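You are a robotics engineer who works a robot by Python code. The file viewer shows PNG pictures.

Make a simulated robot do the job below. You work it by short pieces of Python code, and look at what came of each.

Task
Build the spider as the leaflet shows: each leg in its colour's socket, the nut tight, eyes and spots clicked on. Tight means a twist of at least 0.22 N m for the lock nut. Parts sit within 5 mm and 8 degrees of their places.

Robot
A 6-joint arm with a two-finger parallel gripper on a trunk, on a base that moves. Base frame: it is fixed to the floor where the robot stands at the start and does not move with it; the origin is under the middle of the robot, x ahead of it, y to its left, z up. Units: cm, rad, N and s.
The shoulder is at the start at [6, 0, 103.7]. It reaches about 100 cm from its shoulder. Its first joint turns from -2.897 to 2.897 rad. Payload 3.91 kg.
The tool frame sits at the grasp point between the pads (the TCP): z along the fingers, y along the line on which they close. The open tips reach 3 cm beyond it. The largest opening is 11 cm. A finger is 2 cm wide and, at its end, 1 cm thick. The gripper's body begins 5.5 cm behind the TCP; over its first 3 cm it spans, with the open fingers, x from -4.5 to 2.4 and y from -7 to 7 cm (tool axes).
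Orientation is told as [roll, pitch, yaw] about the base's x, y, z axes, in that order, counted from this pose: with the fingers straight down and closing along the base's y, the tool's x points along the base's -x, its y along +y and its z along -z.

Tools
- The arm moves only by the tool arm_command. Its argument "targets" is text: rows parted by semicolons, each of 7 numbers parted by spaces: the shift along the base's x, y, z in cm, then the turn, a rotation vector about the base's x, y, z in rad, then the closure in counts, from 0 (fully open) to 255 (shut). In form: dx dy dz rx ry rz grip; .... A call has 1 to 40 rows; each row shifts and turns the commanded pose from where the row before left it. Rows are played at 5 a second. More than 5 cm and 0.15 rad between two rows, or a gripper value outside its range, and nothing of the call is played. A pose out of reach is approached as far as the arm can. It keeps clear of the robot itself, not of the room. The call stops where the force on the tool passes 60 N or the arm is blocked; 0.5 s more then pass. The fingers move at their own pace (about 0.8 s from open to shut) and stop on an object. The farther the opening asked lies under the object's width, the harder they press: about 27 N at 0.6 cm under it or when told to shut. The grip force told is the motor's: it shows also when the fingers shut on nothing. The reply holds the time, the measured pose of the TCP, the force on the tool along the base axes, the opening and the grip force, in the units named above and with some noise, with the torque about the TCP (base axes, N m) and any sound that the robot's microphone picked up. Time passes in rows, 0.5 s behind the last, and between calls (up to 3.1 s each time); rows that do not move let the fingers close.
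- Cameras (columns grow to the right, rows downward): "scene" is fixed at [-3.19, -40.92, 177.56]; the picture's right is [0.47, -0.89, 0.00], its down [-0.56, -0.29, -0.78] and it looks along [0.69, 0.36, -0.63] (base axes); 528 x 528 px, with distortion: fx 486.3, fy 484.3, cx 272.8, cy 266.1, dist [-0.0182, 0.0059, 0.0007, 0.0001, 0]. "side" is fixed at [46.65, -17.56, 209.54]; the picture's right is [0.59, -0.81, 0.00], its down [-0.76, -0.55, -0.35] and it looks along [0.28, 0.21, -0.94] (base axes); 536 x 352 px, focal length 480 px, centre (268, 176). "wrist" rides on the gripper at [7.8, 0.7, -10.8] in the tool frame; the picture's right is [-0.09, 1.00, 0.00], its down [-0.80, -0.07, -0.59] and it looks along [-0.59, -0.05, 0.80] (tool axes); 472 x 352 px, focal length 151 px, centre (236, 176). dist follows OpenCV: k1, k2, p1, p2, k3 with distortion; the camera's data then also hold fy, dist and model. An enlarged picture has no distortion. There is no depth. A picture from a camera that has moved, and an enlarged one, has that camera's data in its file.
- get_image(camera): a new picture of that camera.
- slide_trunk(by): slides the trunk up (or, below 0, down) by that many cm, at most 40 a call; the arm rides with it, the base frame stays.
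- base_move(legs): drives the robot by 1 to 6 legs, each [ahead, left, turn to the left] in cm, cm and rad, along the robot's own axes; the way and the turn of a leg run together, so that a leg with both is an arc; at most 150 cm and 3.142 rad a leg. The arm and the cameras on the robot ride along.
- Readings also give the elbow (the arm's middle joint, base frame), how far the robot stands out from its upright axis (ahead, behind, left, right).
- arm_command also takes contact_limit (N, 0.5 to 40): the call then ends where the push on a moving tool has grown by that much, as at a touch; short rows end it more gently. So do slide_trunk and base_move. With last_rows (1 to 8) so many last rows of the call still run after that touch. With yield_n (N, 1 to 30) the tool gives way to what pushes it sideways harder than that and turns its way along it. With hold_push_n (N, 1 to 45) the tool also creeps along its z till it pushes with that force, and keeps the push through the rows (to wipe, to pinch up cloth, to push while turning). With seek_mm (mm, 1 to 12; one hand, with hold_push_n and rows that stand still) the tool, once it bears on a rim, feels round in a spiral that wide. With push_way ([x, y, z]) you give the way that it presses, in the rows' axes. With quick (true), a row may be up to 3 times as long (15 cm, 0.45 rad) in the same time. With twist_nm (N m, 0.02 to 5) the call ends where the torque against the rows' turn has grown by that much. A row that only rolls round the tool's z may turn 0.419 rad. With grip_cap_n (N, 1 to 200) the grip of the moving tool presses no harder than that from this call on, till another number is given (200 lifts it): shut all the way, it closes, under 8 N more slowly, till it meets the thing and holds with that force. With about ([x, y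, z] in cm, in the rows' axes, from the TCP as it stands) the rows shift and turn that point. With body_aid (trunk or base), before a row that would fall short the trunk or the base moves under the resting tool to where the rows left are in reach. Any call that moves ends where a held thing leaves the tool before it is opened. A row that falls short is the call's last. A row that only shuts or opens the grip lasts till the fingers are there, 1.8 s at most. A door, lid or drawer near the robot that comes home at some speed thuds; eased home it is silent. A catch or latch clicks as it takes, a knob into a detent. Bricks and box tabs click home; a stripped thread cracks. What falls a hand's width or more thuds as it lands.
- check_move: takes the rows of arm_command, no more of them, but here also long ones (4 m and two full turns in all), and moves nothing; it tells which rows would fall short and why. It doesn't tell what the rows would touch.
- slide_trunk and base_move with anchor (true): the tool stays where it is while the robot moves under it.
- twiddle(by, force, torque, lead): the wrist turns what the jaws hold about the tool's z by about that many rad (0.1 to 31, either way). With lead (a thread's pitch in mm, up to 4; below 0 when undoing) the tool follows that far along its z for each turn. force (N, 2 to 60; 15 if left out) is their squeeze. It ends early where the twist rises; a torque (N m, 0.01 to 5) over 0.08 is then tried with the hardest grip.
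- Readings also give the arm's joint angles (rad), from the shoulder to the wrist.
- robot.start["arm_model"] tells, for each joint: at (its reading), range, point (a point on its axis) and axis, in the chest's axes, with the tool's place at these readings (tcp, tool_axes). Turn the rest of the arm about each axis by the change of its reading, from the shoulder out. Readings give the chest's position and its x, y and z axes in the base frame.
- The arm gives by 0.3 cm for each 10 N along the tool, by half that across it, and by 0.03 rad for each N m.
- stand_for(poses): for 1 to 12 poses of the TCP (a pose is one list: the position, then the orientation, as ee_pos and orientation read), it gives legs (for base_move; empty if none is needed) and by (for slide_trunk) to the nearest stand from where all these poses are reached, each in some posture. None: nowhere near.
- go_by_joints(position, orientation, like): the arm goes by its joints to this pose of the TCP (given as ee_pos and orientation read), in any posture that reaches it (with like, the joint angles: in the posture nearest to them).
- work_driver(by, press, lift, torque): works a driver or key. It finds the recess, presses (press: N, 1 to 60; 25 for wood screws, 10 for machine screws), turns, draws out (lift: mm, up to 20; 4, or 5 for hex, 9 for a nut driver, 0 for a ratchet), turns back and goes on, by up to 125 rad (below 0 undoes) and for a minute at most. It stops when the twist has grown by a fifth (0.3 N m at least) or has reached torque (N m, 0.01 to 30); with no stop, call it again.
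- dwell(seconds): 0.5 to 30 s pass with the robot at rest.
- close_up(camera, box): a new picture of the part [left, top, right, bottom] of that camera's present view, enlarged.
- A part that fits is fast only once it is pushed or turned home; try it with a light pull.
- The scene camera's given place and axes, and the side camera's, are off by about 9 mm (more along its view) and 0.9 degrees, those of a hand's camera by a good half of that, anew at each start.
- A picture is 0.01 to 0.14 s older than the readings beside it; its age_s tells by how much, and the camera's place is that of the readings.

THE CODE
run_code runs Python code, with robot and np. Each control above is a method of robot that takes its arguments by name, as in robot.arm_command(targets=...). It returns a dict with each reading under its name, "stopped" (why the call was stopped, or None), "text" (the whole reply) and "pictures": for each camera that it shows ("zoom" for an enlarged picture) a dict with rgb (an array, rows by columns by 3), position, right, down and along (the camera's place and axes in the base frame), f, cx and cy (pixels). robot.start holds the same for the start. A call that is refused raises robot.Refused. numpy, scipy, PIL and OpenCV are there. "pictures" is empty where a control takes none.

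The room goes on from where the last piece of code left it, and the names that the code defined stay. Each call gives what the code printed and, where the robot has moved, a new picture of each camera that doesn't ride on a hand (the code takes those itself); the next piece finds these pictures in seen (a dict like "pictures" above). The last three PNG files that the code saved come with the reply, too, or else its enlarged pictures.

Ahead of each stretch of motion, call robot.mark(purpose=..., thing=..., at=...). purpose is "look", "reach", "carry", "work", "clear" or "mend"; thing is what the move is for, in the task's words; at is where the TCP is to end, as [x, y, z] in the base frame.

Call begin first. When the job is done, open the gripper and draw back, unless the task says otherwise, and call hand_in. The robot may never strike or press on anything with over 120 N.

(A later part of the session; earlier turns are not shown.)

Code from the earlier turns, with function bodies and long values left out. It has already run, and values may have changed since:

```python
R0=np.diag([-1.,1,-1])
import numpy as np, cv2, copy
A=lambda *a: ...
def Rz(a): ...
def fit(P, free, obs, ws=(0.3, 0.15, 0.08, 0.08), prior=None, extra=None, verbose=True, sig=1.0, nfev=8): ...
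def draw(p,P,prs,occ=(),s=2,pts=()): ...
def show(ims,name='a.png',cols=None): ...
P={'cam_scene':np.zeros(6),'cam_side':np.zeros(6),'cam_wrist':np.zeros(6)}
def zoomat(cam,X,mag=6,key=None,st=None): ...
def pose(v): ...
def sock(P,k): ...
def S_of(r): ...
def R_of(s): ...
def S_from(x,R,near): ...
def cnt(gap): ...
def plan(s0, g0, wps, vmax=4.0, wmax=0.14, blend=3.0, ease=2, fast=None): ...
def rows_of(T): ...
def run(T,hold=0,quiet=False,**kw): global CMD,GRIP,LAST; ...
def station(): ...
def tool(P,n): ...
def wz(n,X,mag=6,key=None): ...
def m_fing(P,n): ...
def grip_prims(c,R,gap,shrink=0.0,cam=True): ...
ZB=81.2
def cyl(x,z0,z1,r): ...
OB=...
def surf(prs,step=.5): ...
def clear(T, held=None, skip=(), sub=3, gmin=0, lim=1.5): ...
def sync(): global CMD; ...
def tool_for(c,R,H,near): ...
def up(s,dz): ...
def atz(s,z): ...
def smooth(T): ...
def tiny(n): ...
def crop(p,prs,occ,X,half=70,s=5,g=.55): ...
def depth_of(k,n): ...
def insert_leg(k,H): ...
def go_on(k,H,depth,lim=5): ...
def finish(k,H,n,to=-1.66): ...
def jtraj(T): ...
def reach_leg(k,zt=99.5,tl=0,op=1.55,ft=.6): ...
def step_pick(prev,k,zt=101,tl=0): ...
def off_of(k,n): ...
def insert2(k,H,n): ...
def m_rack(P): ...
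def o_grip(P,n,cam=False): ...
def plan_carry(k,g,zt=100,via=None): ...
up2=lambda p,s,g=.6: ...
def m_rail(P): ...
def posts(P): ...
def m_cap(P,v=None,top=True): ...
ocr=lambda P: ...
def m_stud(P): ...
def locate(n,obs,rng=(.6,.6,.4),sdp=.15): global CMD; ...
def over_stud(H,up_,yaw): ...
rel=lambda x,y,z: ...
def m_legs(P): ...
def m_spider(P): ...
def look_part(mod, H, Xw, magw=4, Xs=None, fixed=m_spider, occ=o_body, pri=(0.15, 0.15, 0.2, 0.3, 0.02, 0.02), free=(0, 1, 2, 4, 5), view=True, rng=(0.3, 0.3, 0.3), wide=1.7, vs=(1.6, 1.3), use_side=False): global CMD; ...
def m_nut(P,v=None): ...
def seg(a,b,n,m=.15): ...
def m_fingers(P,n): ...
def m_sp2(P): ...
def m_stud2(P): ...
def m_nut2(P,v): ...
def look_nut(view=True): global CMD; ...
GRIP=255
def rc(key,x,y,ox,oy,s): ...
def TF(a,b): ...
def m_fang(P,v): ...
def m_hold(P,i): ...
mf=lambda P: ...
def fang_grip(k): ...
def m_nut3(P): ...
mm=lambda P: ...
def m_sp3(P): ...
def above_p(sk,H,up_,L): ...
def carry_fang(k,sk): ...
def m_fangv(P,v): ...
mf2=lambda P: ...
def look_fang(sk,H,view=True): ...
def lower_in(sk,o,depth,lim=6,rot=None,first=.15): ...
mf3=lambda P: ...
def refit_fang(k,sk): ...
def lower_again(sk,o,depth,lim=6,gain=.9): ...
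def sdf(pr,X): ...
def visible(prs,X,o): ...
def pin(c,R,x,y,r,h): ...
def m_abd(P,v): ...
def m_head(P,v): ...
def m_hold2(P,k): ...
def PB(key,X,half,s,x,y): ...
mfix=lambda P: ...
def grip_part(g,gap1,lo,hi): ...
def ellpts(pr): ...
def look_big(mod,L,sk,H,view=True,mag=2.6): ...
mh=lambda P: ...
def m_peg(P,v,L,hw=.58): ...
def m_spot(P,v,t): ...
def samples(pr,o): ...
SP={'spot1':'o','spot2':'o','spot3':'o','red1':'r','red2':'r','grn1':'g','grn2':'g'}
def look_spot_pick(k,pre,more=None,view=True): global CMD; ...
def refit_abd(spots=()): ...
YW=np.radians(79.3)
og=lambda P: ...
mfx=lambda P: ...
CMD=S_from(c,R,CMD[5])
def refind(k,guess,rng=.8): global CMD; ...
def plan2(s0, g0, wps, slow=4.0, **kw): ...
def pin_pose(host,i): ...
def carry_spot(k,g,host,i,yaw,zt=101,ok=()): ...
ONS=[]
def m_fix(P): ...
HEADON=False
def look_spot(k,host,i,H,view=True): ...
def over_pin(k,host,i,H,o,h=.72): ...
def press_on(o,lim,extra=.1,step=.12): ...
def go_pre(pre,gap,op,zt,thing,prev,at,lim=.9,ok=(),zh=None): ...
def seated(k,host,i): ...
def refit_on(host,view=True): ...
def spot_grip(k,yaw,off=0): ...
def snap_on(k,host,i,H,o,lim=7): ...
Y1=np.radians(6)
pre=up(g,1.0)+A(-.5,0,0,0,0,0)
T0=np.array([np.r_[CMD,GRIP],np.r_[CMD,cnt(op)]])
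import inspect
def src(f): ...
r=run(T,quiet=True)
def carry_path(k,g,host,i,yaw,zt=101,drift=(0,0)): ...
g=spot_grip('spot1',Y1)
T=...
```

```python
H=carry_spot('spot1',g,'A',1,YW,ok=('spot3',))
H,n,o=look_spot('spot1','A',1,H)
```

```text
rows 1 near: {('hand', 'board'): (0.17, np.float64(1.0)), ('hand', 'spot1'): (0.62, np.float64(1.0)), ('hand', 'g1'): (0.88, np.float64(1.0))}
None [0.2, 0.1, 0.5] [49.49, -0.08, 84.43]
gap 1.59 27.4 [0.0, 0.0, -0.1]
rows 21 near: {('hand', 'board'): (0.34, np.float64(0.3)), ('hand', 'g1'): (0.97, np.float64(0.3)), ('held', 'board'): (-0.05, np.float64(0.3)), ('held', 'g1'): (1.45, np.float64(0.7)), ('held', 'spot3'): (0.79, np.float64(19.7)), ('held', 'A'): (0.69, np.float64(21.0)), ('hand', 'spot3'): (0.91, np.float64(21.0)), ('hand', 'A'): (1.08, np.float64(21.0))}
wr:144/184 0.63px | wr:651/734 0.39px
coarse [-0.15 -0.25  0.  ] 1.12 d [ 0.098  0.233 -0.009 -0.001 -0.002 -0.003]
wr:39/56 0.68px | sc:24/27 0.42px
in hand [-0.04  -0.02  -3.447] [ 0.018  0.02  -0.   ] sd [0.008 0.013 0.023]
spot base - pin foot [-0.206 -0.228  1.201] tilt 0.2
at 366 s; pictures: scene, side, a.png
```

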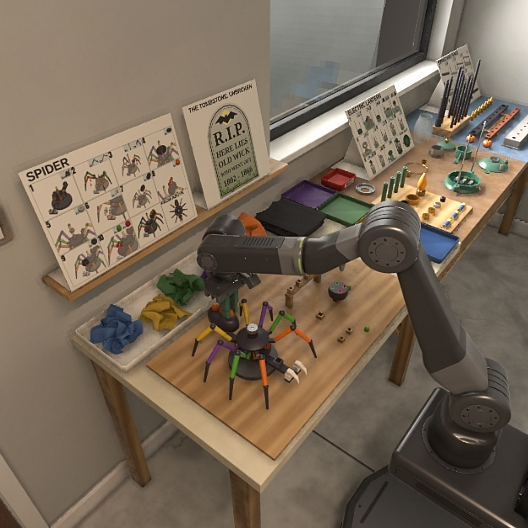

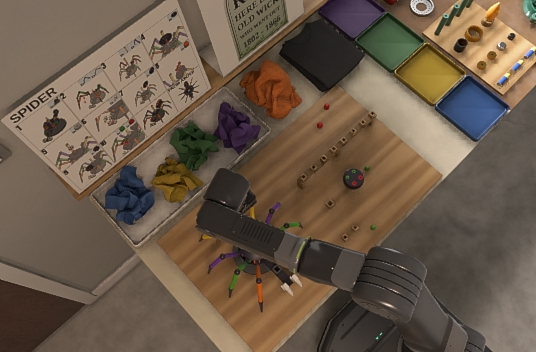

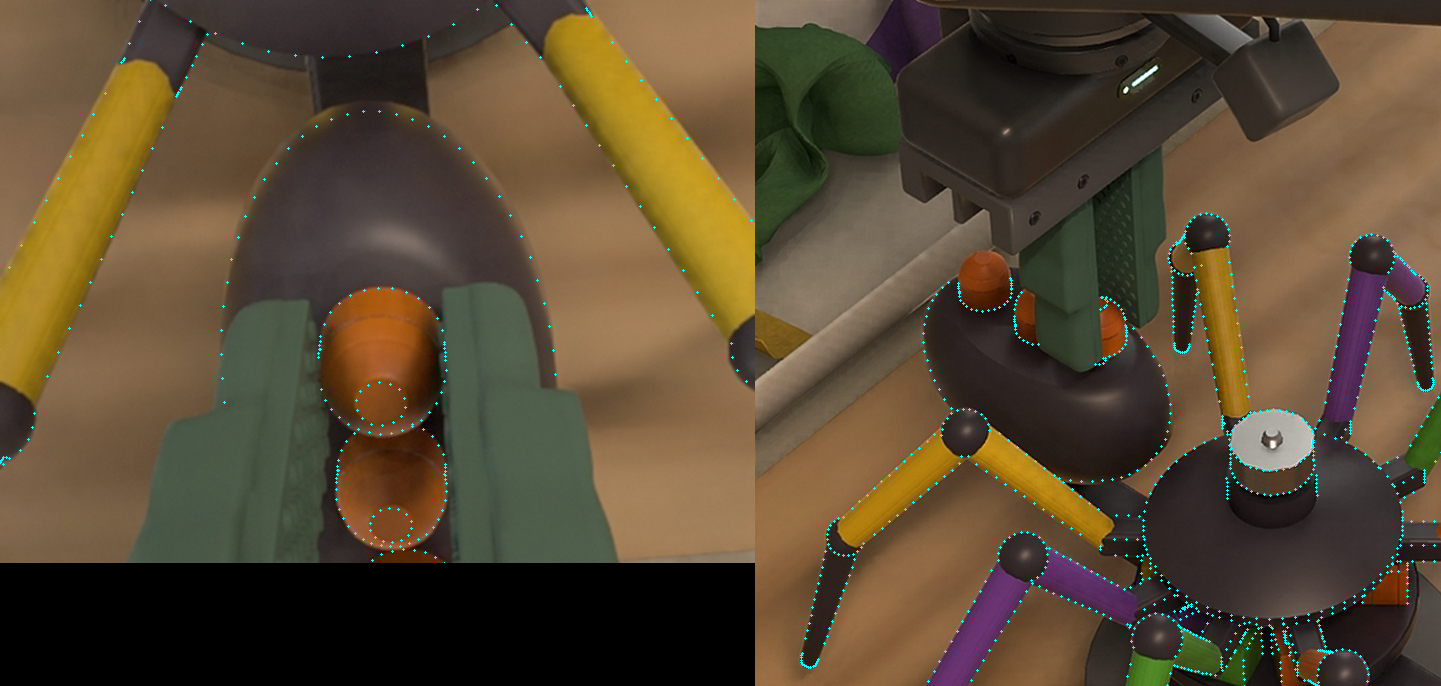

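```python
robot.mark(purpose='work',thing='orange spot',at=list(CMD[:3]-o))
H2,n,o,ok=snap_on('spot1','A',1,H,o); print(ok)
```

```text
None [-0.1, -0.3, -0.3]
wr:123/164 0.59px | wr:609/678 0.39px
coarse [-0.05 -0.1  -0.1 ] 1.18 d [ 0.029  0.117  0.078 -0.001 -0.003 -0.002]
wr:45/58 0.78px | sc:27/27 0.33px
in hand [-0.042 -0.011 -3.435] [ 0.056  0.168 -0.   ] sd [0.008 0.013 0.023]
spot base - pin foot [-0.004  0.006  0.716] tilt 0.3
{'stopped': None, 'clock': 369.2, 'ee_pos': [67.26, 8.28, 95.78], 'orientation': [0.006, 0.004, 1.383], 'wrist_force': [-1.3, -1.4, 5.9], 'wrist_torque': [-0.03, 0.02, 0.01], 'finger_gap': 1.59, 'grasp_force': 27.0, 'joint angles': [-0.372, 0.726, 0.0, 1.052, 0.007, 1.365, 0.375]}
["joints allow a turn about the tool's z of: [2.618, -3.316]", 'heard: snap']
rows 9 meas-aim [-0.164 -0.099  0.222  0.004 -0.     0.003]
wr:111/145 0.67px | wr:545/623 0.38px
coarse [-0.   -0.25  0.  ] 1.16 d [-0.108  0.24   0.041 -0.001 -0.005 -0.002]
wr:44/57 0.72px | sc:25/27 0.21px
in hand [-0.031 -0.016 -3.465] [-0.129 -0.265 -0.   ] sd [0.008 0.012 0.022]
spot base - pin foot [ 0.013 -0.006  0.059] tilt 0.29
True
at 369 s; pictures: scene, side, a.png
```

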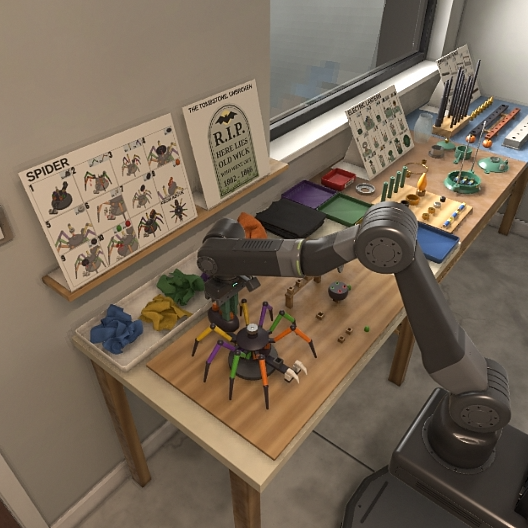

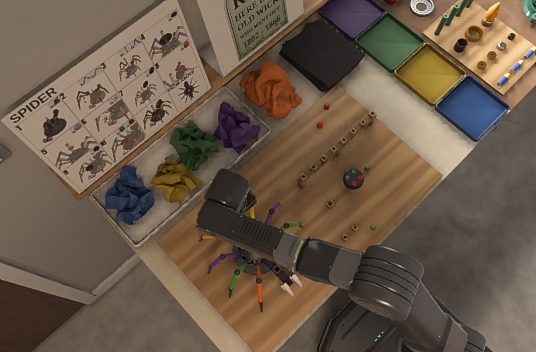

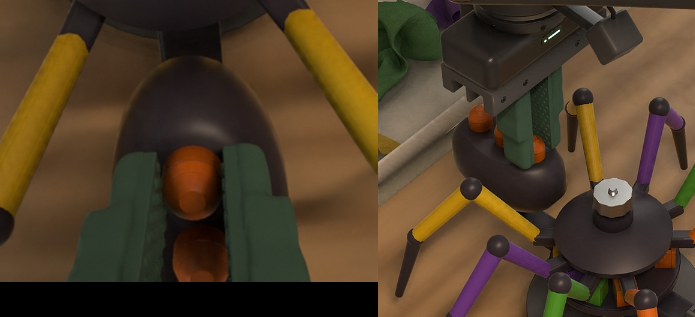

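```python
seated('spot1','A',1)
print(P['hds'],P['Hd'],sock(P,'head'),OB['head'],OB['abd'])
ps=[zoomat(cam,P['Hd'][:3]-A(0,0,1),6) for cam in('scene','side')]
old=P['Hd'].copy()
fit(P,['Hd'],[(p,lambda P:m_head(P,P['Hd']),lambda P:[]) for p in ps],ws=(.2,.1,.06),prior={'Hd':(old,[.2,.2,.05,.03,.01,.01])}); print(P['Hd'],P['Hd']-old)
show([crop(p,m_head(P,P['Hd']),[],P['Hd'][:3]-A(0,0,1.5),130,2.2,.8) for p in ps],'a.png')
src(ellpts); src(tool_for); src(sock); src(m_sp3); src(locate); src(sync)
```

```text
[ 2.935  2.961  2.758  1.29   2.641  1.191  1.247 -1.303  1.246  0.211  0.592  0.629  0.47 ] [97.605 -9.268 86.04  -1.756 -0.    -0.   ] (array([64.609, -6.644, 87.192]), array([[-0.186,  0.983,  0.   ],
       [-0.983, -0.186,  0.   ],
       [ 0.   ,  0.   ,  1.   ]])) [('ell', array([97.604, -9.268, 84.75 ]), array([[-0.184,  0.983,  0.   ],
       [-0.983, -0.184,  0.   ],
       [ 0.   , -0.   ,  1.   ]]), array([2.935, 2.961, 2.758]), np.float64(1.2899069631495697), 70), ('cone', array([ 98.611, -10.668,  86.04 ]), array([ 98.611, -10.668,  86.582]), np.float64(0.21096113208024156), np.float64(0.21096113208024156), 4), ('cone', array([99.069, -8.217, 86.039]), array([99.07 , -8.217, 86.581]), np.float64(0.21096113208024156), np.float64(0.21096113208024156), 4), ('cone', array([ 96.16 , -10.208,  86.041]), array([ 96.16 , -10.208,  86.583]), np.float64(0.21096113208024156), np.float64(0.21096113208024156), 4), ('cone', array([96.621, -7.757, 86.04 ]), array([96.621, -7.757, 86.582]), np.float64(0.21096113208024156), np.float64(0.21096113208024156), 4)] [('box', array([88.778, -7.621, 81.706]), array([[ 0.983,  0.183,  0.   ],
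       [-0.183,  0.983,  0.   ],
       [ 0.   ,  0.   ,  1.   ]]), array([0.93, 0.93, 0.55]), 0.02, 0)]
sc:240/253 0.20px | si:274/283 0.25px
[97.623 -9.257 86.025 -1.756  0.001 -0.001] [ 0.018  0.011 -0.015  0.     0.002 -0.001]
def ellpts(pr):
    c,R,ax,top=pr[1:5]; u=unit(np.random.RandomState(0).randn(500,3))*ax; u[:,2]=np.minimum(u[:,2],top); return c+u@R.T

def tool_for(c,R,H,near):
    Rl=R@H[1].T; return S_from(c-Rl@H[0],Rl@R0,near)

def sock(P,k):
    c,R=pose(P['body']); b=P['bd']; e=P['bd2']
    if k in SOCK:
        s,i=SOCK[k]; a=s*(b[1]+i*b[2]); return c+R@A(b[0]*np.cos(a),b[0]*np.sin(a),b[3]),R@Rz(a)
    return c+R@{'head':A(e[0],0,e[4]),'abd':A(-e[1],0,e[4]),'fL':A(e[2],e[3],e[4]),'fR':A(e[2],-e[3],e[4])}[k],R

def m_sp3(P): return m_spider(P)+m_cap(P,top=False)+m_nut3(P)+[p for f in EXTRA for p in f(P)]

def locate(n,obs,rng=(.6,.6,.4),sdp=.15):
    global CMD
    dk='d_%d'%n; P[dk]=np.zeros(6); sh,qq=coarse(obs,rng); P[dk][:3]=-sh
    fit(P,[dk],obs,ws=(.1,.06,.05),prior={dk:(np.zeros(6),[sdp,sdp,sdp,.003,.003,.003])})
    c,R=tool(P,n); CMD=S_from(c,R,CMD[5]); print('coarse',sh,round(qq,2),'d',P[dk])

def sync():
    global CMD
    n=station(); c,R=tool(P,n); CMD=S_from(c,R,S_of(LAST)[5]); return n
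at 369 s; pictures: a.png
```

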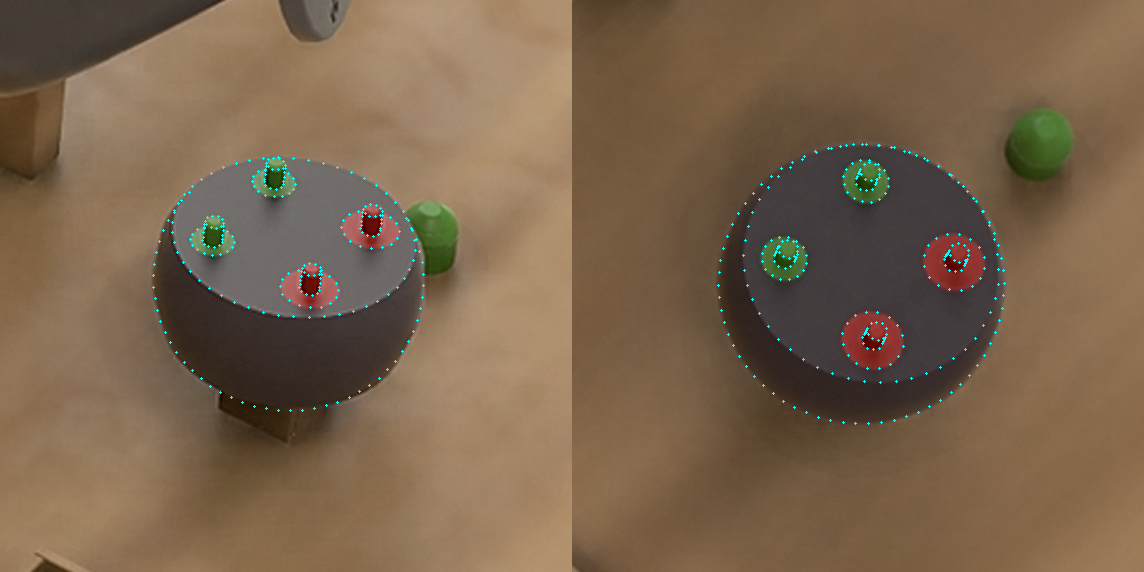

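```python
LH=P['Hd'][2]-ZB; P['Hd_L']=A(LH); print(LH)
OB['head']=[p for p in m_head(P,P['Hd']) if p[0] in('ell','cone')]
yawH=P['Hd'][3]+np.pi
gH=np.r_[P['Hd'][:2],P['Hd'][2]-1.29-1.0+3,0,0,yawH]; preH=up(gH,1.3); print(gH,preH)
Rl=R_of(gH)@R0; x,Rh=pose(P['Hd']); HH=(Rl.T@(x-gH[:3]),Rl.T@Rh); print(HH)
aH=above_p('head',HH,.7,LH); eH=above_p('head',HH,-1.47,LH); print(aH,eH)
hp=np.r_[ellpts(m_head(P,P['Hd'])[0]),surf([cyl(P['Hd'][:2],ZB,ZB+1.6,.7)])]; hpH=(hp-gH[:3])@R_of(gH)
clear(np.array([np.r_[up(aH,6),255],np.r_[aH,255],np.r_[eH,255]]),hpH,gmin=5.9,skip=('head',),lim=2.5)
for op in(6.4,6.6,7,7.5): clear(np.array([np.r_[eH,cnt(op)],np.r_[eH,cnt(op)],np.r_[up(eH,8),cnt(op)]]),skip=('head',),lim=2.5)
T=plan2(CMD,cnt(2.4),[(atz(CMD,101),cnt(2.45),2.5),(atz(preH,99.5),cnt(8),4),(preH,cnt(8))],slow=4,wmax=.147); b=clear(smooth(T)); print(T.round(2))
clear(np.array([np.r_[preH,cnt(8)],np.r_[gH,cnt(7)]]))
```

```text
4.8691630565458155
[97.623 -9.257 86.735  0.     0.     1.386] [97.623 -9.257 88.035  0.     0.     1.386]
(array([ 0.  ,  0.  , -0.71]), array([[-1.   ,  0.   , -0.001],
       [-0.   , -1.   , -0.001],
       [-0.001, -0.001,  1.   ]]))
[64.608 -6.643 93.471 -0.001  0.001  1.384] [64.608 -6.643 91.301 -0.001  0.001  1.384]
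rows 2 near: {('hand', 'o1'): (0.29, np.float64(1.7)), ('hand', 'o2'): (0.21, np.float64(1.7)), ('held', 'o1'): (1.49, np.float64(1.7)), ('held', 'o2'): (1.41, np.float64(1.7)), ('held', 'cap'): (0.33, np.float64(2.0)), ('hand', 'cap'): (1.15, np.float64(1.7)), ('held', 'body'): (-0.14, np.float64(2.0)), ('held', 'F1'): (1.31, np.float64(2.0)), ('held', 'F2'): (1.4, np.float64(2.0)), ('hand', 'body'): (2.03, np.float64(2.0))}
rows 2 near: {('hand', 'body'): (2.28, np.float64(1.0)), ('hand', 'o1'): (0.11, np.float64(1.0)), ('hand', 'o2'): (0.04, np.float64(1.0)), ('hand', 'cap'): (1.19, np.float64(1.0))}
rows 2 near: {('hand', 'body'): (2.38, np.float64(1.0)), ('hand', 'o1'): (0.04, np.float64(0.3)), ('hand', 'o2'): (-0.02, np.float64(0.3)), ('hand', 'cap'): (1.2, np.float64(0.3))}
rows 2 near: {('hand', 'o1'): (-0.1, np.float64(1.0)), ('hand', 'o2'): (-0.2, np.float64(0.3)), ('hand', 'cap'): (1.23, np.float64(1.0))}
rows 2 near: {('hand', 'o1'): (-0.33, np.float64(1.0)), ('hand', 'o2'): (-0.43, np.float64(0.3)), ('hand', 'cap'): (1.27, np.float64(1.0))}
rows 20 near: {('hand', 'A'): (0.68, np.float64(0.3)), ('hand', 'spot3'): (1.04, np.float64(1.3)), ('hand', 'spot1'): (0.39, np.float64(1.0)), ('hand', 'head'): (1.07, np.float64(20.0))}
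[[ 67.42   8.36  95.85   0.     0.     1.38 199.36]
 [ 67.42   8.36  96.6    0.     0.     1.38 199.19]
 [ 67.42   8.36  97.73   0.     0.     1.38 198.94]
 [ 68.72   7.61 100.8    0.     0.     1.38 192.73]
 [ 71.96   5.72 100.77   0.     0.     1.38 178.89]
 [ 75.21   3.82 100.61   0.     0.     1.38 165.05]
 [ 78.46   1.93 100.45   0.     0.     1.38 151.21]
 [ 81.7    0.03 100.29   0.     0.     1.38 137.37]
 [ 84.95  -1.86 100.13   0.     0.     1.38 123.53]
 [ 88.2   -3.76  99.97   0.     0.     1.38 109.69]
 [ 91.45  -5.65  99.81   0.     0.     1.38  95.85]
 [ 94.7   -7.55  99.6    0.     0.     1.39  82.02]
 [ 97.27  -9.05  97.62   0.     0.     1.39  71.06]
 [ 97.62  -9.26  93.92   0.     0.     1.39  69.55]
 [ 97.62  -9.26  92.03   0.     0.     1.39  69.55]
 [ 97.62  -9.26  90.43   0.     0.     1.39  69.55]
 [ 97.62  -9.26  89.23   0.     0.     1.39  69.55]
 [ 97.62  -9.26  88.43   0.     0.     1.39  69.55]
 [ 97.62  -9.26  88.03   0.     0.     1.39  69.55]]
rows 1 near: {('hand', 'head'): (0.56, np.float64(1.0)), ('hand', 'grn1'): (1.34, np.float64(1.0))}
at 369 s; pictures: none, as the robot has not moved
```

```python
def hand_d(s,gap,keys,res=.25):
    X=surf(grip_prims(s[:3],R_of(s),gap,cam=False)[:6],res)
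    return {k:round(float(min(sdf(p,X).min() for p in OB[k])),2) for k in keys}
cH,RH=sock(P,'head'); top=cH+A(0,0,LH-1.47); print(top)
for below in(1.0,.7,.4):
    for dy in(-60,-45,-30,-20,-10,0,10,20,30,45,60):
        s=np.r_[top[:2],top[2]-1.29-below+3,0,0,yawH+np.radians(dy)]
        print(below,dy,hand_d(s,6.4,['o1','o2','cap','nut','F1','F2']))
print(OB['o1']); print(OB['cap'])
ps=[zoomat(cam,cH+A(0,0,2),5) for cam in('scene','side')]
show([p['rgb'] for p in ps],'a.png')
```

```text
[64.609 -6.644 90.591]
1.0 -60 {'o1': 3.01, 'o2': 0.19, 'cap': 0.05, 'nut': 2.07, 'F1': 1.87, 'F2': -0.08}
1.0 -45 {'o1': 2.53, 'o2': -0.1, 'cap': 0.28, 'nut': 3.19, 'F1': 2.62, 'F2': 0.39}
1.0 -30 {'o1': 1.35, 'o2': -0.19, 'cap': 0.61, 'nut': 4.41, 'F1': 3.26, 'F2': 1.4}
1.0 -20 {'o1': 0.57, 'o2': -0.21, 'cap': 0.81, 'nut': 5.01, 'F1': 3.66, 'F2': 2.03}
1.0 -10 {'o1': 0.17, 'o2': -0.25, 'cap': 1.0, 'nut': 5.59, 'F1': 3.76, 'F2': 2.59}
1.0 0 {'o1': 0.09, 'o2': 0.01, 'cap': 1.18, 'nut': 6.17, 'F1': 3.18, 'F2': 3.18}
1.0 10 {'o1': -0.16, 'o2': 0.1, 'cap': 0.99, 'nut': 5.58, 'F1': 2.6, 'F2': 3.76}
1.0 20 {'o1': -0.12, 'o2': 0.51, 'cap': 0.8, 'nut': 5.0, 'F1': 2.03, 'F2': 3.74}
1.0 30 {'o1': -0.09, 'o2': 1.29, 'cap': 0.6, 'nut': 4.39, 'F1': 1.41, 'F2': 3.34}
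1.0 45 {'o1': -0.01, 'o2': 2.48, 'cap': 0.27, 'nut': 3.17, 'F1': 0.39, 'F2': 2.64}
1.0 60 {'o1': 0.29, 'o2': 2.9, 'cap': 0.04, 'nut': 2.05, 'F1': -0.06, 'F2': 1.93}
0.7 -60 {'o1': 3.01, 'o2': 0.2, 'cap': 0.05, 'nut': 2.07, 'F1': 1.91, 'F2': 0.19}
0.7 -45 {'o1': 2.53, 'o2': 0.1, 'cap': 0.28, 'nut': 3.19, 'F1': 2.73, 'F2': 0.49}
0.7 -30 {'o1': 1.35, 'o2': -0.16, 'cap': 0.61, 'nut': 4.41, 'F1': 3.25, 'F2': 1.44}
0.7 -20 {'o1': 0.66, 'o2': -0.14, 'cap': 0.81, 'nut': 5.01, 'F1': 3.65, 'F2': 2.06}
0.7 -10 {'o1': 0.3, 'o2': -0.24, 'cap': 1.0, 'nut': 5.59, 'F1': 3.77, 'F2': 2.62}
0.7 0 {'o1': 0.09, 'o2': 0.01, 'cap': 1.18, 'nut': 6.17, 'F1': 3.2, 'F2': 3.2}
0.7 10 {'o1': -0.15, 'o2': 0.22, 'cap': 0.99, 'nut': 5.58, 'F1': 2.62, 'F2': 3.77}
0.7 20 {'o1': -0.04, 'o2': 0.59, 'cap': 0.8, 'nut': 5.0, 'F1': 2.05, 'F2': 3.74}
0.7 30 {'o1': -0.06, 'o2': 1.29, 'cap': 0.6, 'nut': 4.39, 'F1': 1.45, 'F2': 3.34}
0.7 45 {'o1': 0.18, 'o2': 2.48, 'cap': 0.27, 'nut': 3.17, 'F1': 0.49, 'F2': 2.66}
0.7 60 {'o1': 0.29, 'o2': 2.9, 'cap': 0.04, 'nut': 2.05, 'F1': 0.22, 'F2': 1.95}
0.4 -60 {'o1': 3.01, 'o2': 0.2, 'cap': 0.02, 'nut': 2.07, 'F1': 1.98, 'F2': 0.48}
0.4 -45 {'o1': 2.53, 'o2': 0.14, 'cap': 0.28, 'nut': 3.19, 'F1': 2.75, 'F2': 0.7}
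0.4 -30 {'o1': 1.35, 'o2': -0.13, 'cap': 0.61, 'nut': 4.41, 'F1': 3.32, 'F2': 1.53}
0.4 -20 {'o1': 0.75, 'o2': -0.06, 'cap': 0.81, 'nut': 5.01, 'F1': 3.73, 'F2': 2.12}
0.4 -10 {'o1': 0.47, 'o2': -0.14, 'cap': 1.0, 'nut': 5.59, 'F1': 3.81, 'F2': 2.67}
0.4 0 {'o1': 0.09, 'o2': 0.01, 'cap': 1.18, 'nut': 6.17, 'F1': 3.24, 'F2': 3.24}
0.4 10 {'o1': -0.05, 'o2': 0.4, 'cap': 0.99, 'nut': 5.58, 'F1': 2.67, 'F2': 3.81}
0.4 20 {'o1': 0.03, 'o2': 0.71, 'cap': 0.8, 'nut': 5.0, 'F1': 2.12, 'F2': 3.74}
0.4 30 {'o1': -0.04, 'o2': 1.29, 'cap': 0.6, 'nut': 4.39, 'F1': 1.54, 'F2': 3.34}
0.4 45 {'o1': 0.23, 'o2': 2.48, 'cap': 0.27, 'nut': 3.17, 'F1': 0.7, 'F2': 2.76}
0.4 60 {'o1': 0.29, 'o2': 2.9, 'cap': 0.01, 'nut': 2.05, 'F1': 0.52, 'F2': 2.02}
[('box', array([67.735, -1.902, 87.425]), array([[ 0.458,  0.889, -0.018],
       [-0.889,  0.458,  0.02 ],
       [ 0.026,  0.007,  1.   ]]), array([0.384, 0.384, 0.83 ]), 0.04), ('box', array([68.12 , -2.669, 88.762]), array([[ 0.458,  0.889, -0.018],
       [-0.889,  0.458,  0.02 ],
       [ 0.026,  0.007,  1.   ]]), array([1.198, 0.47 , 0.485]), np.float64(0.10890715036982015)), ('cone', array([68.526, -3.456, 88.671]), array([70.557, -7.469, 93.349]), np.float64(0.4597118428584085), np.float64(0.6082660770411228), 12), ('sph', array([70.557, -7.469, 93.349]), np.float64(0.7388267422471652)), ('cone', array([70.557, -7.469, 93.349]), array([ 72.576, -11.318,  88.577]), np.float64(0.6193903643411274), np.float64(0.5258095633637527), 12), ('sph', array([ 72.576, -11.318,  88.577]), np.float64(0.604544430008539)), ('cone', array([ 72.576, -11.318,  88.577]), array([ 73.44 , -12.908,  82.684]), np.float64(0.5126768357519592), np.float64(0.2806948948316587), 12), ('sph', array([ 73.44 , -12.908,  82.684]), np.float64(0.2806948948316587))]
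[('cone', array([66.107,  1.238, 89.393]), array([66.109,  1.238, 89.657]), np.float64(4.0987799166196135), np.float64(4.0987799166196135), 0), ('cone', array([66.109,  1.238, 89.657]), array([66.113,  1.239, 90.593]), np.float64(4.0987799166196135), np.float64(1.4027555249946204), 0), ('cone', array([66.113,  1.239, 90.593]), array([66.119,  1.239, 91.88 ]), np.float64(1.4027555249946204), np.float64(1.4027555249946204), 6)]
at 369 s; pictures: a.png
```

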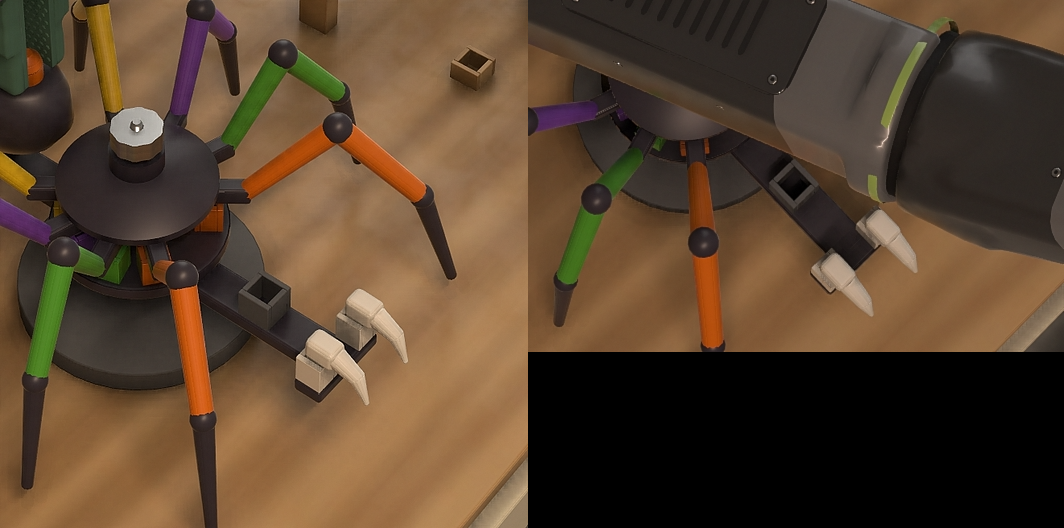

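```python
def head_grip(top,lean,yaw,past=1.0,fwd=0):
    s=np.r_[0,0,0,0,np.radians(lean),yaw]; R=R_of(s); s[:3]=top-A(0,0,1.29)-R[:,2]*(3-past)+R[:,0]*fwd; return s
for lean in(-15,-20,-25,-30,-35):
    s=head_grip(top,lean,yawH); print(lean,R_of(s)[:,2].round(2),[hand_d(s,gp,['o1','o2','cap','nut','F1','F2']) for gp in(5.9,6.8)])
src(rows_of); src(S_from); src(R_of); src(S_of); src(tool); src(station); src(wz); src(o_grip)
```

```text
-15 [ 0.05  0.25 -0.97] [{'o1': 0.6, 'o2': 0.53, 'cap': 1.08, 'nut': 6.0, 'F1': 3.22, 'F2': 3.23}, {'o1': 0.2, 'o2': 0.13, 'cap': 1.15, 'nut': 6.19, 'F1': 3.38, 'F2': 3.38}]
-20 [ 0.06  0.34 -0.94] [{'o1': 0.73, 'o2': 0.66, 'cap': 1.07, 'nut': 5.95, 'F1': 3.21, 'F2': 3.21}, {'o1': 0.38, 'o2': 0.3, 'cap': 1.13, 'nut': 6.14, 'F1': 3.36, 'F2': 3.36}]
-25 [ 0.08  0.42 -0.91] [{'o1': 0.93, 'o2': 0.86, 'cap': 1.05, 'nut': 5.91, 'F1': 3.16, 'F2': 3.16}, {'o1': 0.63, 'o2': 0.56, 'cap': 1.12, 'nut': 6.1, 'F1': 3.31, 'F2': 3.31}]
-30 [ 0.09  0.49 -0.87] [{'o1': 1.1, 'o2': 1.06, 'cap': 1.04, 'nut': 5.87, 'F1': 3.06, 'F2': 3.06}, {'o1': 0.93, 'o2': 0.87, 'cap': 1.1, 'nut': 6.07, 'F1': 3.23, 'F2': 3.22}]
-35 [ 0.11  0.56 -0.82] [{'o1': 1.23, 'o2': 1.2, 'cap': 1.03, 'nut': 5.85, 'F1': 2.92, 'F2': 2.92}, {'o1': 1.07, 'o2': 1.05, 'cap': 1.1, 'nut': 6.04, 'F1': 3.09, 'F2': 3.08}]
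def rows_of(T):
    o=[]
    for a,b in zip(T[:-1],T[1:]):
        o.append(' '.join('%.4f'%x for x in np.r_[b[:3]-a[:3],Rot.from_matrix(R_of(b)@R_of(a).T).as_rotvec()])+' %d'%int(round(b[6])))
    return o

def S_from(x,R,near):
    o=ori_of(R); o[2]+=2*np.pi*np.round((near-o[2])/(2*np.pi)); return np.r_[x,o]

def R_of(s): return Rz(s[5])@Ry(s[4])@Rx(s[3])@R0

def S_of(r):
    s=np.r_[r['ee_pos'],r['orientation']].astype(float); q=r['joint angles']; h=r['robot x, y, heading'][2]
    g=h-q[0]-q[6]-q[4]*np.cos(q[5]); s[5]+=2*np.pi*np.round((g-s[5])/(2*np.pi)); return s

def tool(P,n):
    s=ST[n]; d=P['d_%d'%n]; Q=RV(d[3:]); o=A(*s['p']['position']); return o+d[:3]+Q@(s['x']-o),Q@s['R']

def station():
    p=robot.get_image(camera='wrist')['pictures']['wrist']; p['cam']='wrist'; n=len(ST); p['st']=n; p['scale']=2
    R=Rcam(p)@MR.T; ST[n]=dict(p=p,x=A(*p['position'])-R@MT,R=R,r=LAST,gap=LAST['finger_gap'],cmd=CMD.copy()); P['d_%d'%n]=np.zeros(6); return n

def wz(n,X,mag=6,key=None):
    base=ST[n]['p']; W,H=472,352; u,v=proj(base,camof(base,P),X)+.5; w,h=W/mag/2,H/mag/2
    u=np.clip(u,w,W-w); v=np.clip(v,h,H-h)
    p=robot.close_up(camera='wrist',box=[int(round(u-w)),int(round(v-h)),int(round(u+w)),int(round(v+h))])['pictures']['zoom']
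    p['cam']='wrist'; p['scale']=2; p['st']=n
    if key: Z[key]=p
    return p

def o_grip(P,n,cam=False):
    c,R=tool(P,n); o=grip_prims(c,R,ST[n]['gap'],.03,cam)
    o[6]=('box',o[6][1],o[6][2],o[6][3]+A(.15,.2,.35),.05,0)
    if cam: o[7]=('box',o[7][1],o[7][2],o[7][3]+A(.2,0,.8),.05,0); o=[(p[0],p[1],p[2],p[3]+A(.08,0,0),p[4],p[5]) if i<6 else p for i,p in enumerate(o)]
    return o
at 369 s; pictures: none, as the robot has not moved
```

```python
gH=head_grip(P['Hd'][:3],-30,yawH); preH=up(gH,1.3); print(gH,preH)
Rl=R_of(gH)@R0; x,Rh=pose(P['Hd']); HH=(Rl.T@(x-gH[:3]),Rl.T@Rh); print(HH)
aH=above_p('head',HH,.7,LH); eH=above_p('head',HH,-1.47,LH); print(aH,eH)
hpH=(hp-gH[:3])@R_of(gH)
clear(np.array([np.r_[up(aH,10),255],np.r_[up(aH,5),255],np.r_[aH,255],np.r_[eH,255]]),hpH,gmin=5.9,skip=('head',),lim=2.5,sub=6)
for op in(6.6,7): clear(np.array([np.r_[eH,cnt(op)],np.r_[eH,cnt(op)],np.r_[eH+np.r_[-R_of(eH)[:,2]*8,0,0,0],cnt(op)]]),skip=('head',),lim=2.5,sub=10)
hH=preH+np.r_[-R_of(preH)[:,2]*7,0,0,0]
lift=atz(CMD,101)
T=plan2(CMD,cnt(2.4),[(lift,cnt(2.45),2.5),(atz(hH,98),cnt(8),4),(preH,cnt(8))],slow=4,wmax=.147); b=clear(smooth(T)); print(T.round(2))
clear(np.array([np.r_[preH,cnt(8)],np.r_[gH,cnt(7)]]))
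print(robot.check_move(targets='; '.join(rows_of(np.r_[T,[np.r_[gH,255],np.r_[atz(gH,102),255],np.r_[atz(aH,102),255],np.r_[eH,255]]])))['text'])
```

```text
[ 97.439 -10.24   86.467   0.     -0.524   1.386] [ 97.439 -10.24   87.767   0.     -0.524   1.386]
(array([ 0.645,  0.   , -0.883]), array([[-0.867, -0.001,  0.499],
       [-0.   , -1.   , -0.001],
       [ 0.499, -0.001,  0.867]]))
[64.423 -7.626 93.205 -0.002 -0.522  1.385] [64.423 -7.626 91.035 -0.002 -0.522  1.385]
rows 3 near: {('hand', 'o1'): (0.51, np.float64(2.0)), ('hand', 'o2'): (0.43, np.float64(2.0)), ('held', 'o2'): (1.41, np.float64(2.5)), ('held', 'cap'): (0.33, np.float64(3.0)), ('held', 'o1'): (1.49, np.float64(2.5)), ('hand', 'cap'): (1.04, np.float64(2.8)), ('held', 'body'): (-0.14, np.float64(3.0)), ('held', 'F1'): (1.31, np.float64(3.0)), ('held', 'F2'): (1.4, np.float64(3.0)), ('hand', 'body'): (2.03, np.float64(3.0))}
rows 2 near: {('hand', 'body'): (2.38, np.float64(1.0)), ('hand', 'o1'): (0.96, np.float64(0.1)), ('hand', 'o2'): (0.9, np.float64(0.1)), ('hand', 'cap'): (1.09, np.float64(0.1))}
rows 2 near: {('hand', 'body'): (2.39, np.float64(1.0)), ('hand', 'o1'): (0.87, np.float64(1.0)), ('hand', 'o2'): (0.8, np.float64(1.0)), ('hand', 'cap'): (1.12, np.float64(0.1))}
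rows 20 near: {('hand', 'A'): (0.68, np.float64(0.3)), ('hand', 'spot3'): (1.04, np.float64(1.3)), ('hand', 'spot1'): (0.39, np.float64(1.0)), ('hand', 'head'): (1.06, np.float64(20.0))}
[[ 67.42   8.36  95.85   0.     0.     1.38 199.36]
 [ 67.42   8.36  96.62   0.     0.     1.38 199.19]
 [ 67.42   8.36  97.77   0.     0.     1.38 198.93]
 [ 68.74   7.38 100.77   0.    -0.02   1.38 192.45]
 [ 71.81   5.07 100.55   0.    -0.07   1.38 179.  ]
 [ 74.87   2.77 100.24   0.    -0.13   1.38 165.58]
 [ 77.94   0.47  99.93   0.    -0.18   1.38 152.15]
 [ 81.    -1.83  99.61   0.    -0.24   1.38 138.72]
 [ 84.07  -4.13  99.3    0.    -0.29   1.38 125.3 ]
 [ 87.13  -6.43  98.99   0.    -0.35   1.38 111.87]
 [ 90.2   -8.73  98.67   0.    -0.41   1.38  98.45]
 [ 93.26 -11.03  98.36   0.    -0.46   1.39  85.02]
 [ 96.18 -12.79  96.95   0.    -0.51   1.39  72.53]
 [ 97.09 -12.12  93.37   0.    -0.52   1.39  69.55]
 [ 97.2  -11.51  91.55   0.    -0.52   1.39  69.55]
 [ 97.3  -11.    90.04   0.    -0.52   1.39  69.55]
 [ 97.37 -10.62  88.9    0.    -0.52   1.39  69.55]
 [ 97.41 -10.37  88.15   0.    -0.52   1.39  69.55]
 [ 97.44 -10.24  87.77   0.    -0.52   1.39  69.55]]
rows 1 near: {('hand', 'head'): (0.56, np.float64(1.0)), ('hand', 'grn1'): (1.2, np.float64(0.7))}
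every row is in reach
at 369 s; pictures: scene, side
```

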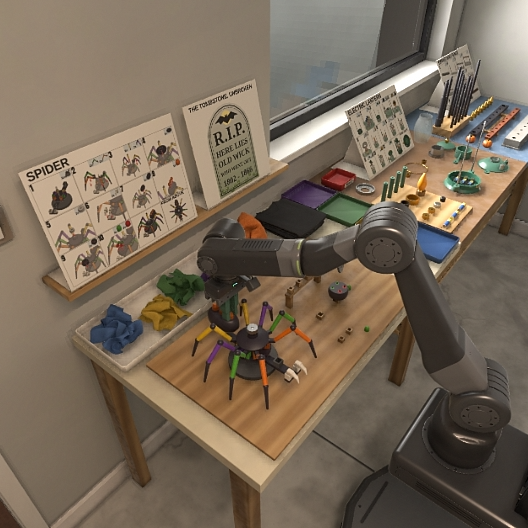

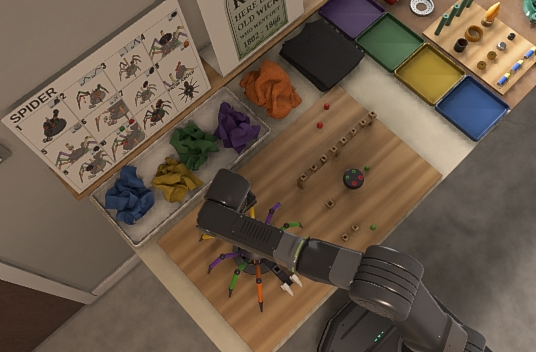

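```python
for lean in(-30,-35,-40,-45):
    gH=head_grip(P['Hd'][:3],lean,yawH); Rl=R_of(gH)@R0; HH=(Rl.T@(x-gH[:3]),Rl.T@Rh); eH=above_p('head',HH,-1.47,LH)
    print(lean,[min(hand_d(up(eH,h),5.9,['o1','o2']).values()) for h in(0,1,2,2.5,3,4,5,6)])
    clear(np.array([np.r_[eH,cnt(7)],np.r_[eH,cnt(7)]]),skip=('head',),lim=2.5,sub=1)
```

```text
-30 [1.06, 0.78, 0.45, 0.44, 0.55, 0.91, 1.17, 1.29]
rows 1 near: {('hand', 'body'): (2.39, np.float64(1.0)), ('hand', 'o1'): (0.87, np.float64(1.0)), ('hand', 'o2'): (0.8, np.float64(1.0)), ('hand', 'cap'): (1.12, np.float64(1.0))}
-35 [1.19, 0.7, 0.42, 0.45, 0.59, 0.92, 1.18, 1.24]
rows 1 near: {('hand', 'body'): (2.37, np.float64(1.0)), ('hand', 'o1'): (1.05, np.float64(1.0)), ('hand', 'o2'): (0.98, np.float64(1.0)), ('hand', 'cap'): (1.12, np.float64(1.0))}
-40 [1.16, 0.63, 0.4, 0.47, 0.62, 0.93, 1.18, 1.26]
rows 1 near: {('hand', 'body'): (2.37, np.float64(1.0)), ('hand', 'o1'): (1.15, np.float64(1.0)), ('hand', 'o2'): (1.12, np.float64(1.0)), ('hand', 'cap'): (1.11, np.float64(1.0))}
-45 [1.08, 0.58, 0.41, 0.5, 0.65, 0.94, 1.19, 1.24]
rows 1 near: {('hand', 'body'): (2.38, np.float64(1.0)), ('hand', 'o1'): (1.06, np.float64(1.0)), ('hand', 'o2'): (1.09, np.float64(1.0)), ('hand', 'cap'): (1.11, np.float64(1.0))}
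at 369 s; pictures: none, as the robot has not moved
```

```python
gH=head_grip(P['Hd'][:3],-30,yawH,past=.9,fwd=.2); Rl=R_of(gH)@R0; HH=(Rl.T@(x-gH[:3]),Rl.T@Rh); eH=above_p('head',HH,-1.47,LH)
FW=np.r_[RH[:,0],0,0,0]
for f in(0,.7): print([min(hand_d(up(eH,h)+FW*f,5.9,['o1','o2']).values()) for h in(0,1,1.5,2,2.5,3,4,5,6)])
preH=gH+np.r_[-R_of(gH)[:,2]*1.3,0,0,0]; hH=preH+np.r_[-R_of(preH)[:,2]*9,0,0,0]
T0=np.array([np.r_[CMD,GRIP],np.r_[CMD,cnt(2.4)]])
T=plan2(CMD,cnt(2.4),[(atz(CMD,101),cnt(2.45),2.5),(atz(hH,98),cnt(8),4),(preH,cnt(8))],slow=4,wmax=.147); b=clear(smooth(T))
assert all(v[0]>.9 for k,v in b.items() if k[1] not in('A','spot1'))
assert 'every row' in robot.check_move(targets='; '.join(rows_of(T)))['text']
robot.mark(purpose='clear',thing='orange spot',at=list(atz(CMD,101)[:3]))
r=run(T0,quiet=True); print('open',r['finger_gap'])
robot.mark(purpose='reach',thing='head',at=list(gH[:3]))
r=run(T,quiet=True); print(r['stopped'],r['ee_pos'],r['orientation'],r['wrist_force']); assert not r['stopped']
n=sync(); w1=wz(n,P['Hd'][:3]-A(0,0,1.5),2.6); w2=wz(n,P['Hd'][:3],1.2); s1=zoomat('scene',P['Hd'][:3],6)
mh=lambda P:m_head(P,P['Hd']); og=lambda P:o_grip(P,n)
locate(n,[(w1,mh,og),(w2,lambda P:m_rack(P)+m_rail(P),lambda P:og(P)+mh(P))]); print('off',CMD-preH)
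show([draw(w1,P,mh(P)+m_fing(P,n),og(P),1.3),draw(w2,P,m_rack(P)+m_rail(P),og(P)+mh(P),1.3),draw(s1,P,mh(P)+m_fing(P,n),o_grip(P,n,True),1.0)],'b.png')
refit_on('A')
```

```text
[1.24, 0.94, 0.75, 0.61, 0.56, 0.62, 0.95, 1.18, 1.29]
[1.72, 1.46, 1.29, 1.14, 1.02, 0.97, 1.11, 1.17, 1.44]
rows 20 near: {('hand', 'A'): (0.69, np.float64(0.3)), ('hand', 'spot3'): (1.04, np.float64(1.3)), ('hand', 'spot1'): (0.39, np.float64(1.0)), ('hand', 'head'): (1.07, np.float64(20.0))}
open 2.37
None [97.3, -11.26, 87.38] [-0.003, -0.519, 1.389] [0.3, -1.1, 0.1]
wr:233/250 0.40px | -
coarse [ 0.15 -0.05  0.1 ] 1.0 d [-0.162 -0.069 -0.075  0.     0.001 -0.   ]
off [-0.112 -0.243 -0.153 -0.001  0.001  0.003]
sc:37/47 0.37px | si:65/70 0.50px
A peg end [-0.009 -0.109 -1.489] [-1.061  0.197  0.237] [67.915 10.751 92.318]
  spot2 on pin [ 0.006 -0.046  0.012]
  spot3 on pin [ 0.006 -0.053  0.044]
  spot1 on pin [-0.003 -0.047  0.04 ]
at 375 s; pictures: scene, side, b.png, a.png
```

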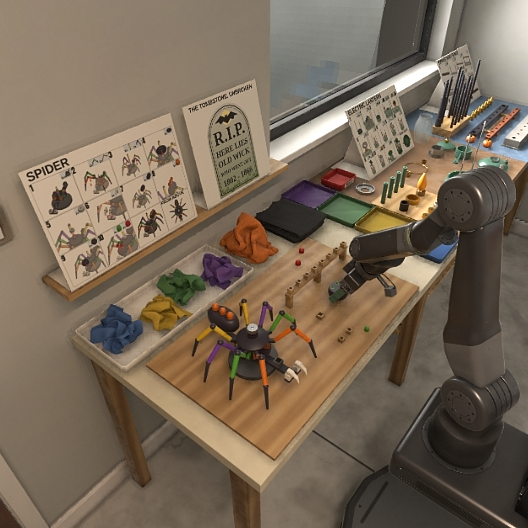

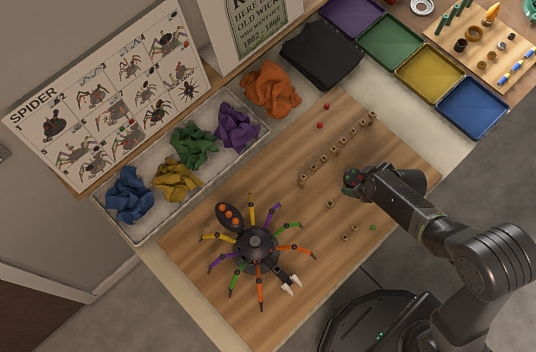

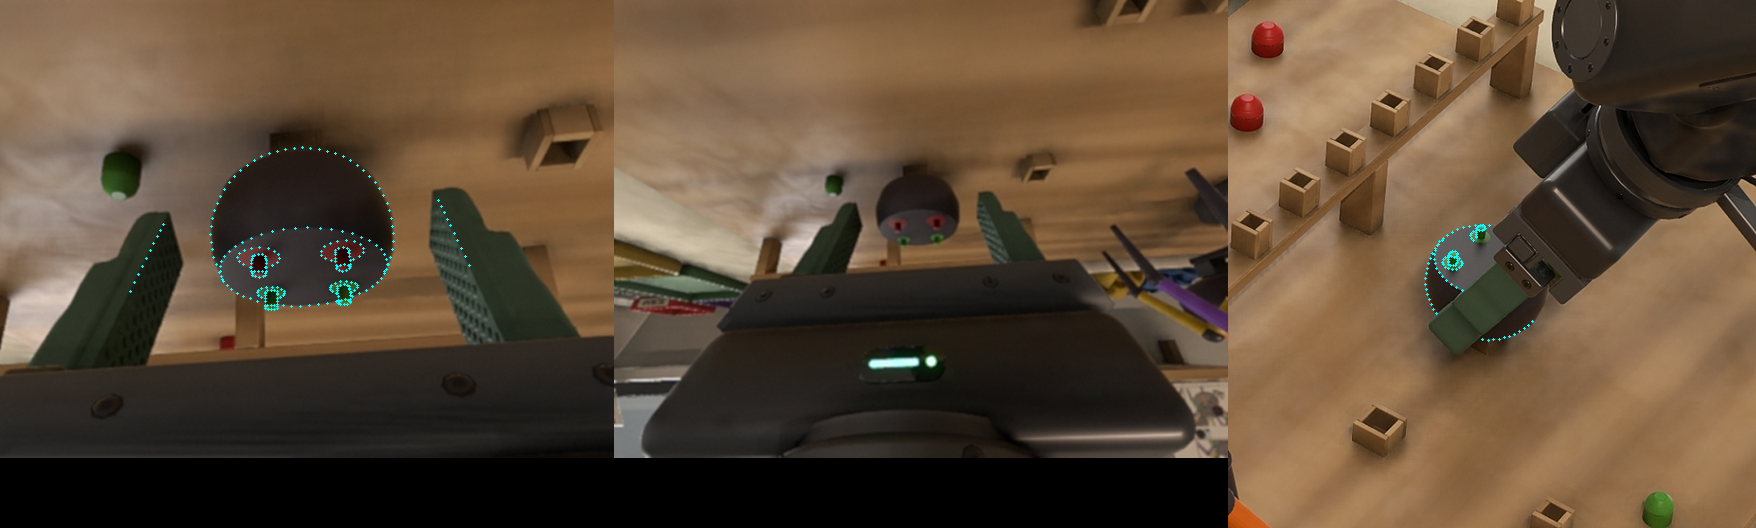

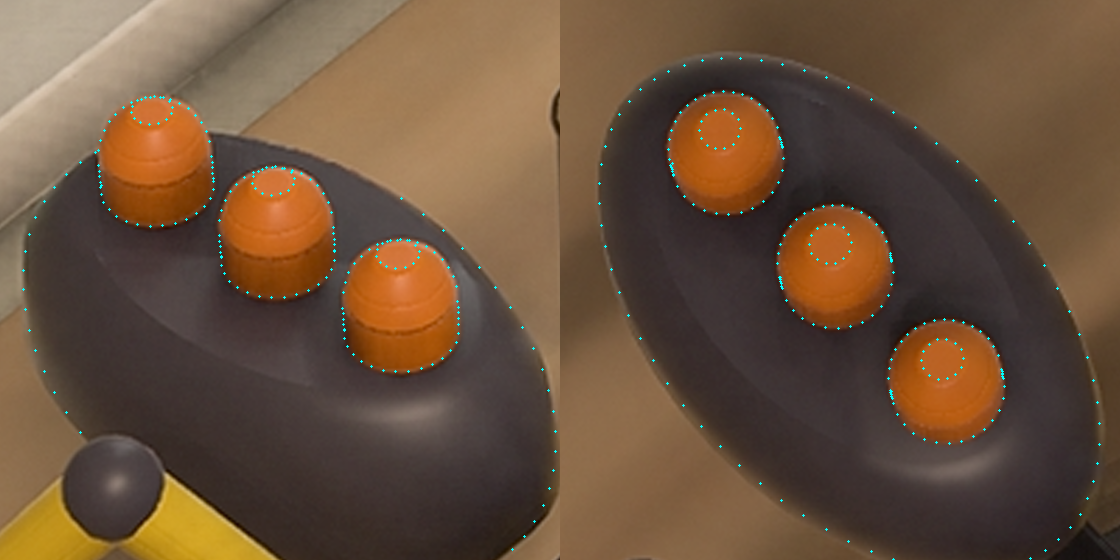

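```python
hpH=(hp-gH[:3])@R_of(gH)
aH=above_p('head',HH,.7,LH)+FW*.6
TH=plan2(gH,255,[(atz(gH,98.3),255,5),(atz(aH+FW*4.5,98.3),255,4),(aH,255)],slow=3,wmax=.147)
b=clear(smooth(TH),hpH,gmin=5.9,skip=('head',),lim=2.5,sub=4); print(TH[:,:3].round(1))
assert all(v[0]>.6 for k,v in b.items() if k[1] not in('board',)),b
assert 'every row' in robot.check_move(targets='; '.join(rows_of(TH)))['text']
```

```text
rows 20 near: {('hand', 'board'): (2.32, np.float64(0.2)), ('hand', 'grn1'): (1.87, np.float64(0.2)), ('held', 'board'): (0.12, np.float64(0.2)), ('hand', 'o1'): (1.09, np.float64(20.0)), ('held', 'o1'): (1.33, np.float64(11.8)), ('held', 'cap'): (0.79, np.float64(20.0)), ('held', 'F2'): (1.91, np.float64(18.0)), ('hand', 'o2'): (1.03, np.float64(20.0)), ('held', 'F1'): (1.95, np.float64(20.0)), ('held', 'body'): (0.72, np.float64(20.0)), ('hand', 'cap'): (2.18, np.float64(20.0)), ('held', 'o2'): (1.82, np.float64(20.0))}
[[ 97.4 -10.5  86.5]
 [ 97.4 -10.5  87.2]
 [ 97.4 -10.5  88.4]
 [ 97.4 -10.5  92.2]
 [ 96.9 -10.5  96. ]
 [ 93.9 -10.7  98.1]
 [ 90.1 -11.   98.3]
 [ 86.2 -11.2  98.3]
 [ 82.4 -11.5  98.3]
 [ 78.6 -11.8  98.3]
 [ 74.7 -12.1  98.3]
 [ 70.9 -12.3  98.3]
 [ 67.1 -12.6  98.3]
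 [ 63.9 -11.6  96.9]
 [ 63.9 -10.4  95.4]
 [ 64.   -9.6  94.5]
 [ 64.2  -9.   93.9]
 [ 64.2  -8.6  93.4]
 [ 64.3  -8.4  93.2]]
at 375 s; pictures: scene, side
```

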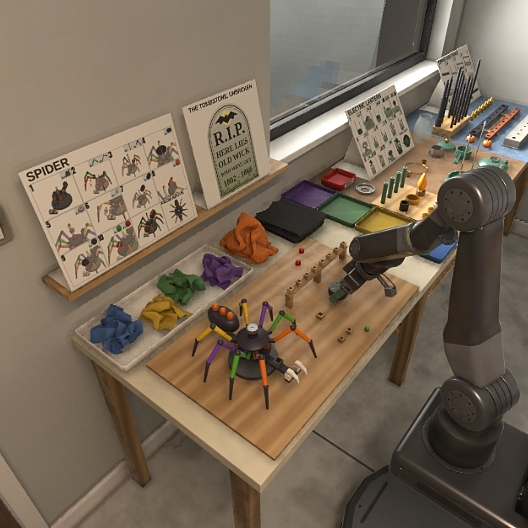

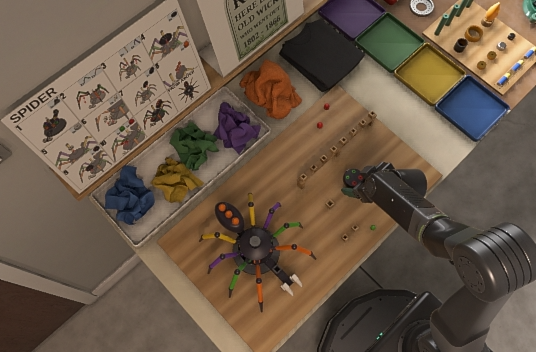

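```python
TH=plan2(gH,255,[(atz(gH,99.3),255,5),(atz(aH+FW*4.5,99.3),255,4),(aH,255)],slow=4,wmax=.147)
b=clear(smooth(TH),hpH,gmin=5.9,skip=('head',),lim=2.5,sub=4)
assert all(v[0]>.6 for k,v in b.items() if k[1] not in('board',)),b
grip_part(gH,6.9,5.5,6.1)
robot.mark(purpose='carry',thing='head',at=list(eH[:3]))
OB['head']=[('box',np.r_[P['Hd'][:2],81.706],Rz(yawH),A(.93,.93,.55),.02,0)]
r=run(TH,quiet=True); print(r['stopped'],r['ee_pos'],r['orientation'],r['wrist_force'],r['finger_gap']); assert not r['stopped']
def m_fix(P): return m_sp3(P)+m_abd(P,P['A'])+(m_head(P,P['Hd']) if HEADON else [])+[q for k in ONS for q in m_spot(P,P[k],SP[k])]
H,n,o=look_big(m_head,LH,'head',HH)
```

```text
rows 20 near: {('hand', 'board'): (2.33, np.float64(0.2)), ('hand', 'grn1'): (1.87, np.float64(0.2)), ('held', 'board'): (0.13, np.float64(0.2)), ('held', 'o1'): (1.86, np.float64(12.5)), ('hand', 'o1'): (1.09, np.float64(20.0)), ('held', 'cap'): (0.79, np.float64(20.0)), ('hand', 'o2'): (1.03, np.float64(20.0)), ('held', 'F2'): (1.92, np.float64(20.0)), ('held', 'F1'): (1.96, np.float64(20.0)), ('held', 'body'): (0.73, np.float64(20.0)), ('hand', 'cap'): (2.18, np.float64(20.0)), ('held', 'o2'): (1.82, np.float64(20.0))}
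None [-0.5, 0.1, 0.0]
gap 5.8 27.1 [0.9, -0.5, -0.3]
None [64.18, -8.33, 92.96] [0.001, -0.525, 1.384] [-0.2, 0.9, 0.3] 5.8
wr:305/344 0.44px | wr:568/628 0.47px
coarse [-0.  -0.2  0. ] 1.01 d [-0.057  0.18   0.05  -0.    -0.001 -0.002]
wr:227/250 0.42px | sc:29/30 0.55px
in hand [ 0.903 -0.081 -1.049] [ -1.999 -29.737 179.97 ] sd [0.006 0.012 0.008]
peg end in socket frame [ 0.269 -0.179  0.622] [-1.917  0.179 -0.064]
at 382 s; pictures: scene, side, a.png
```

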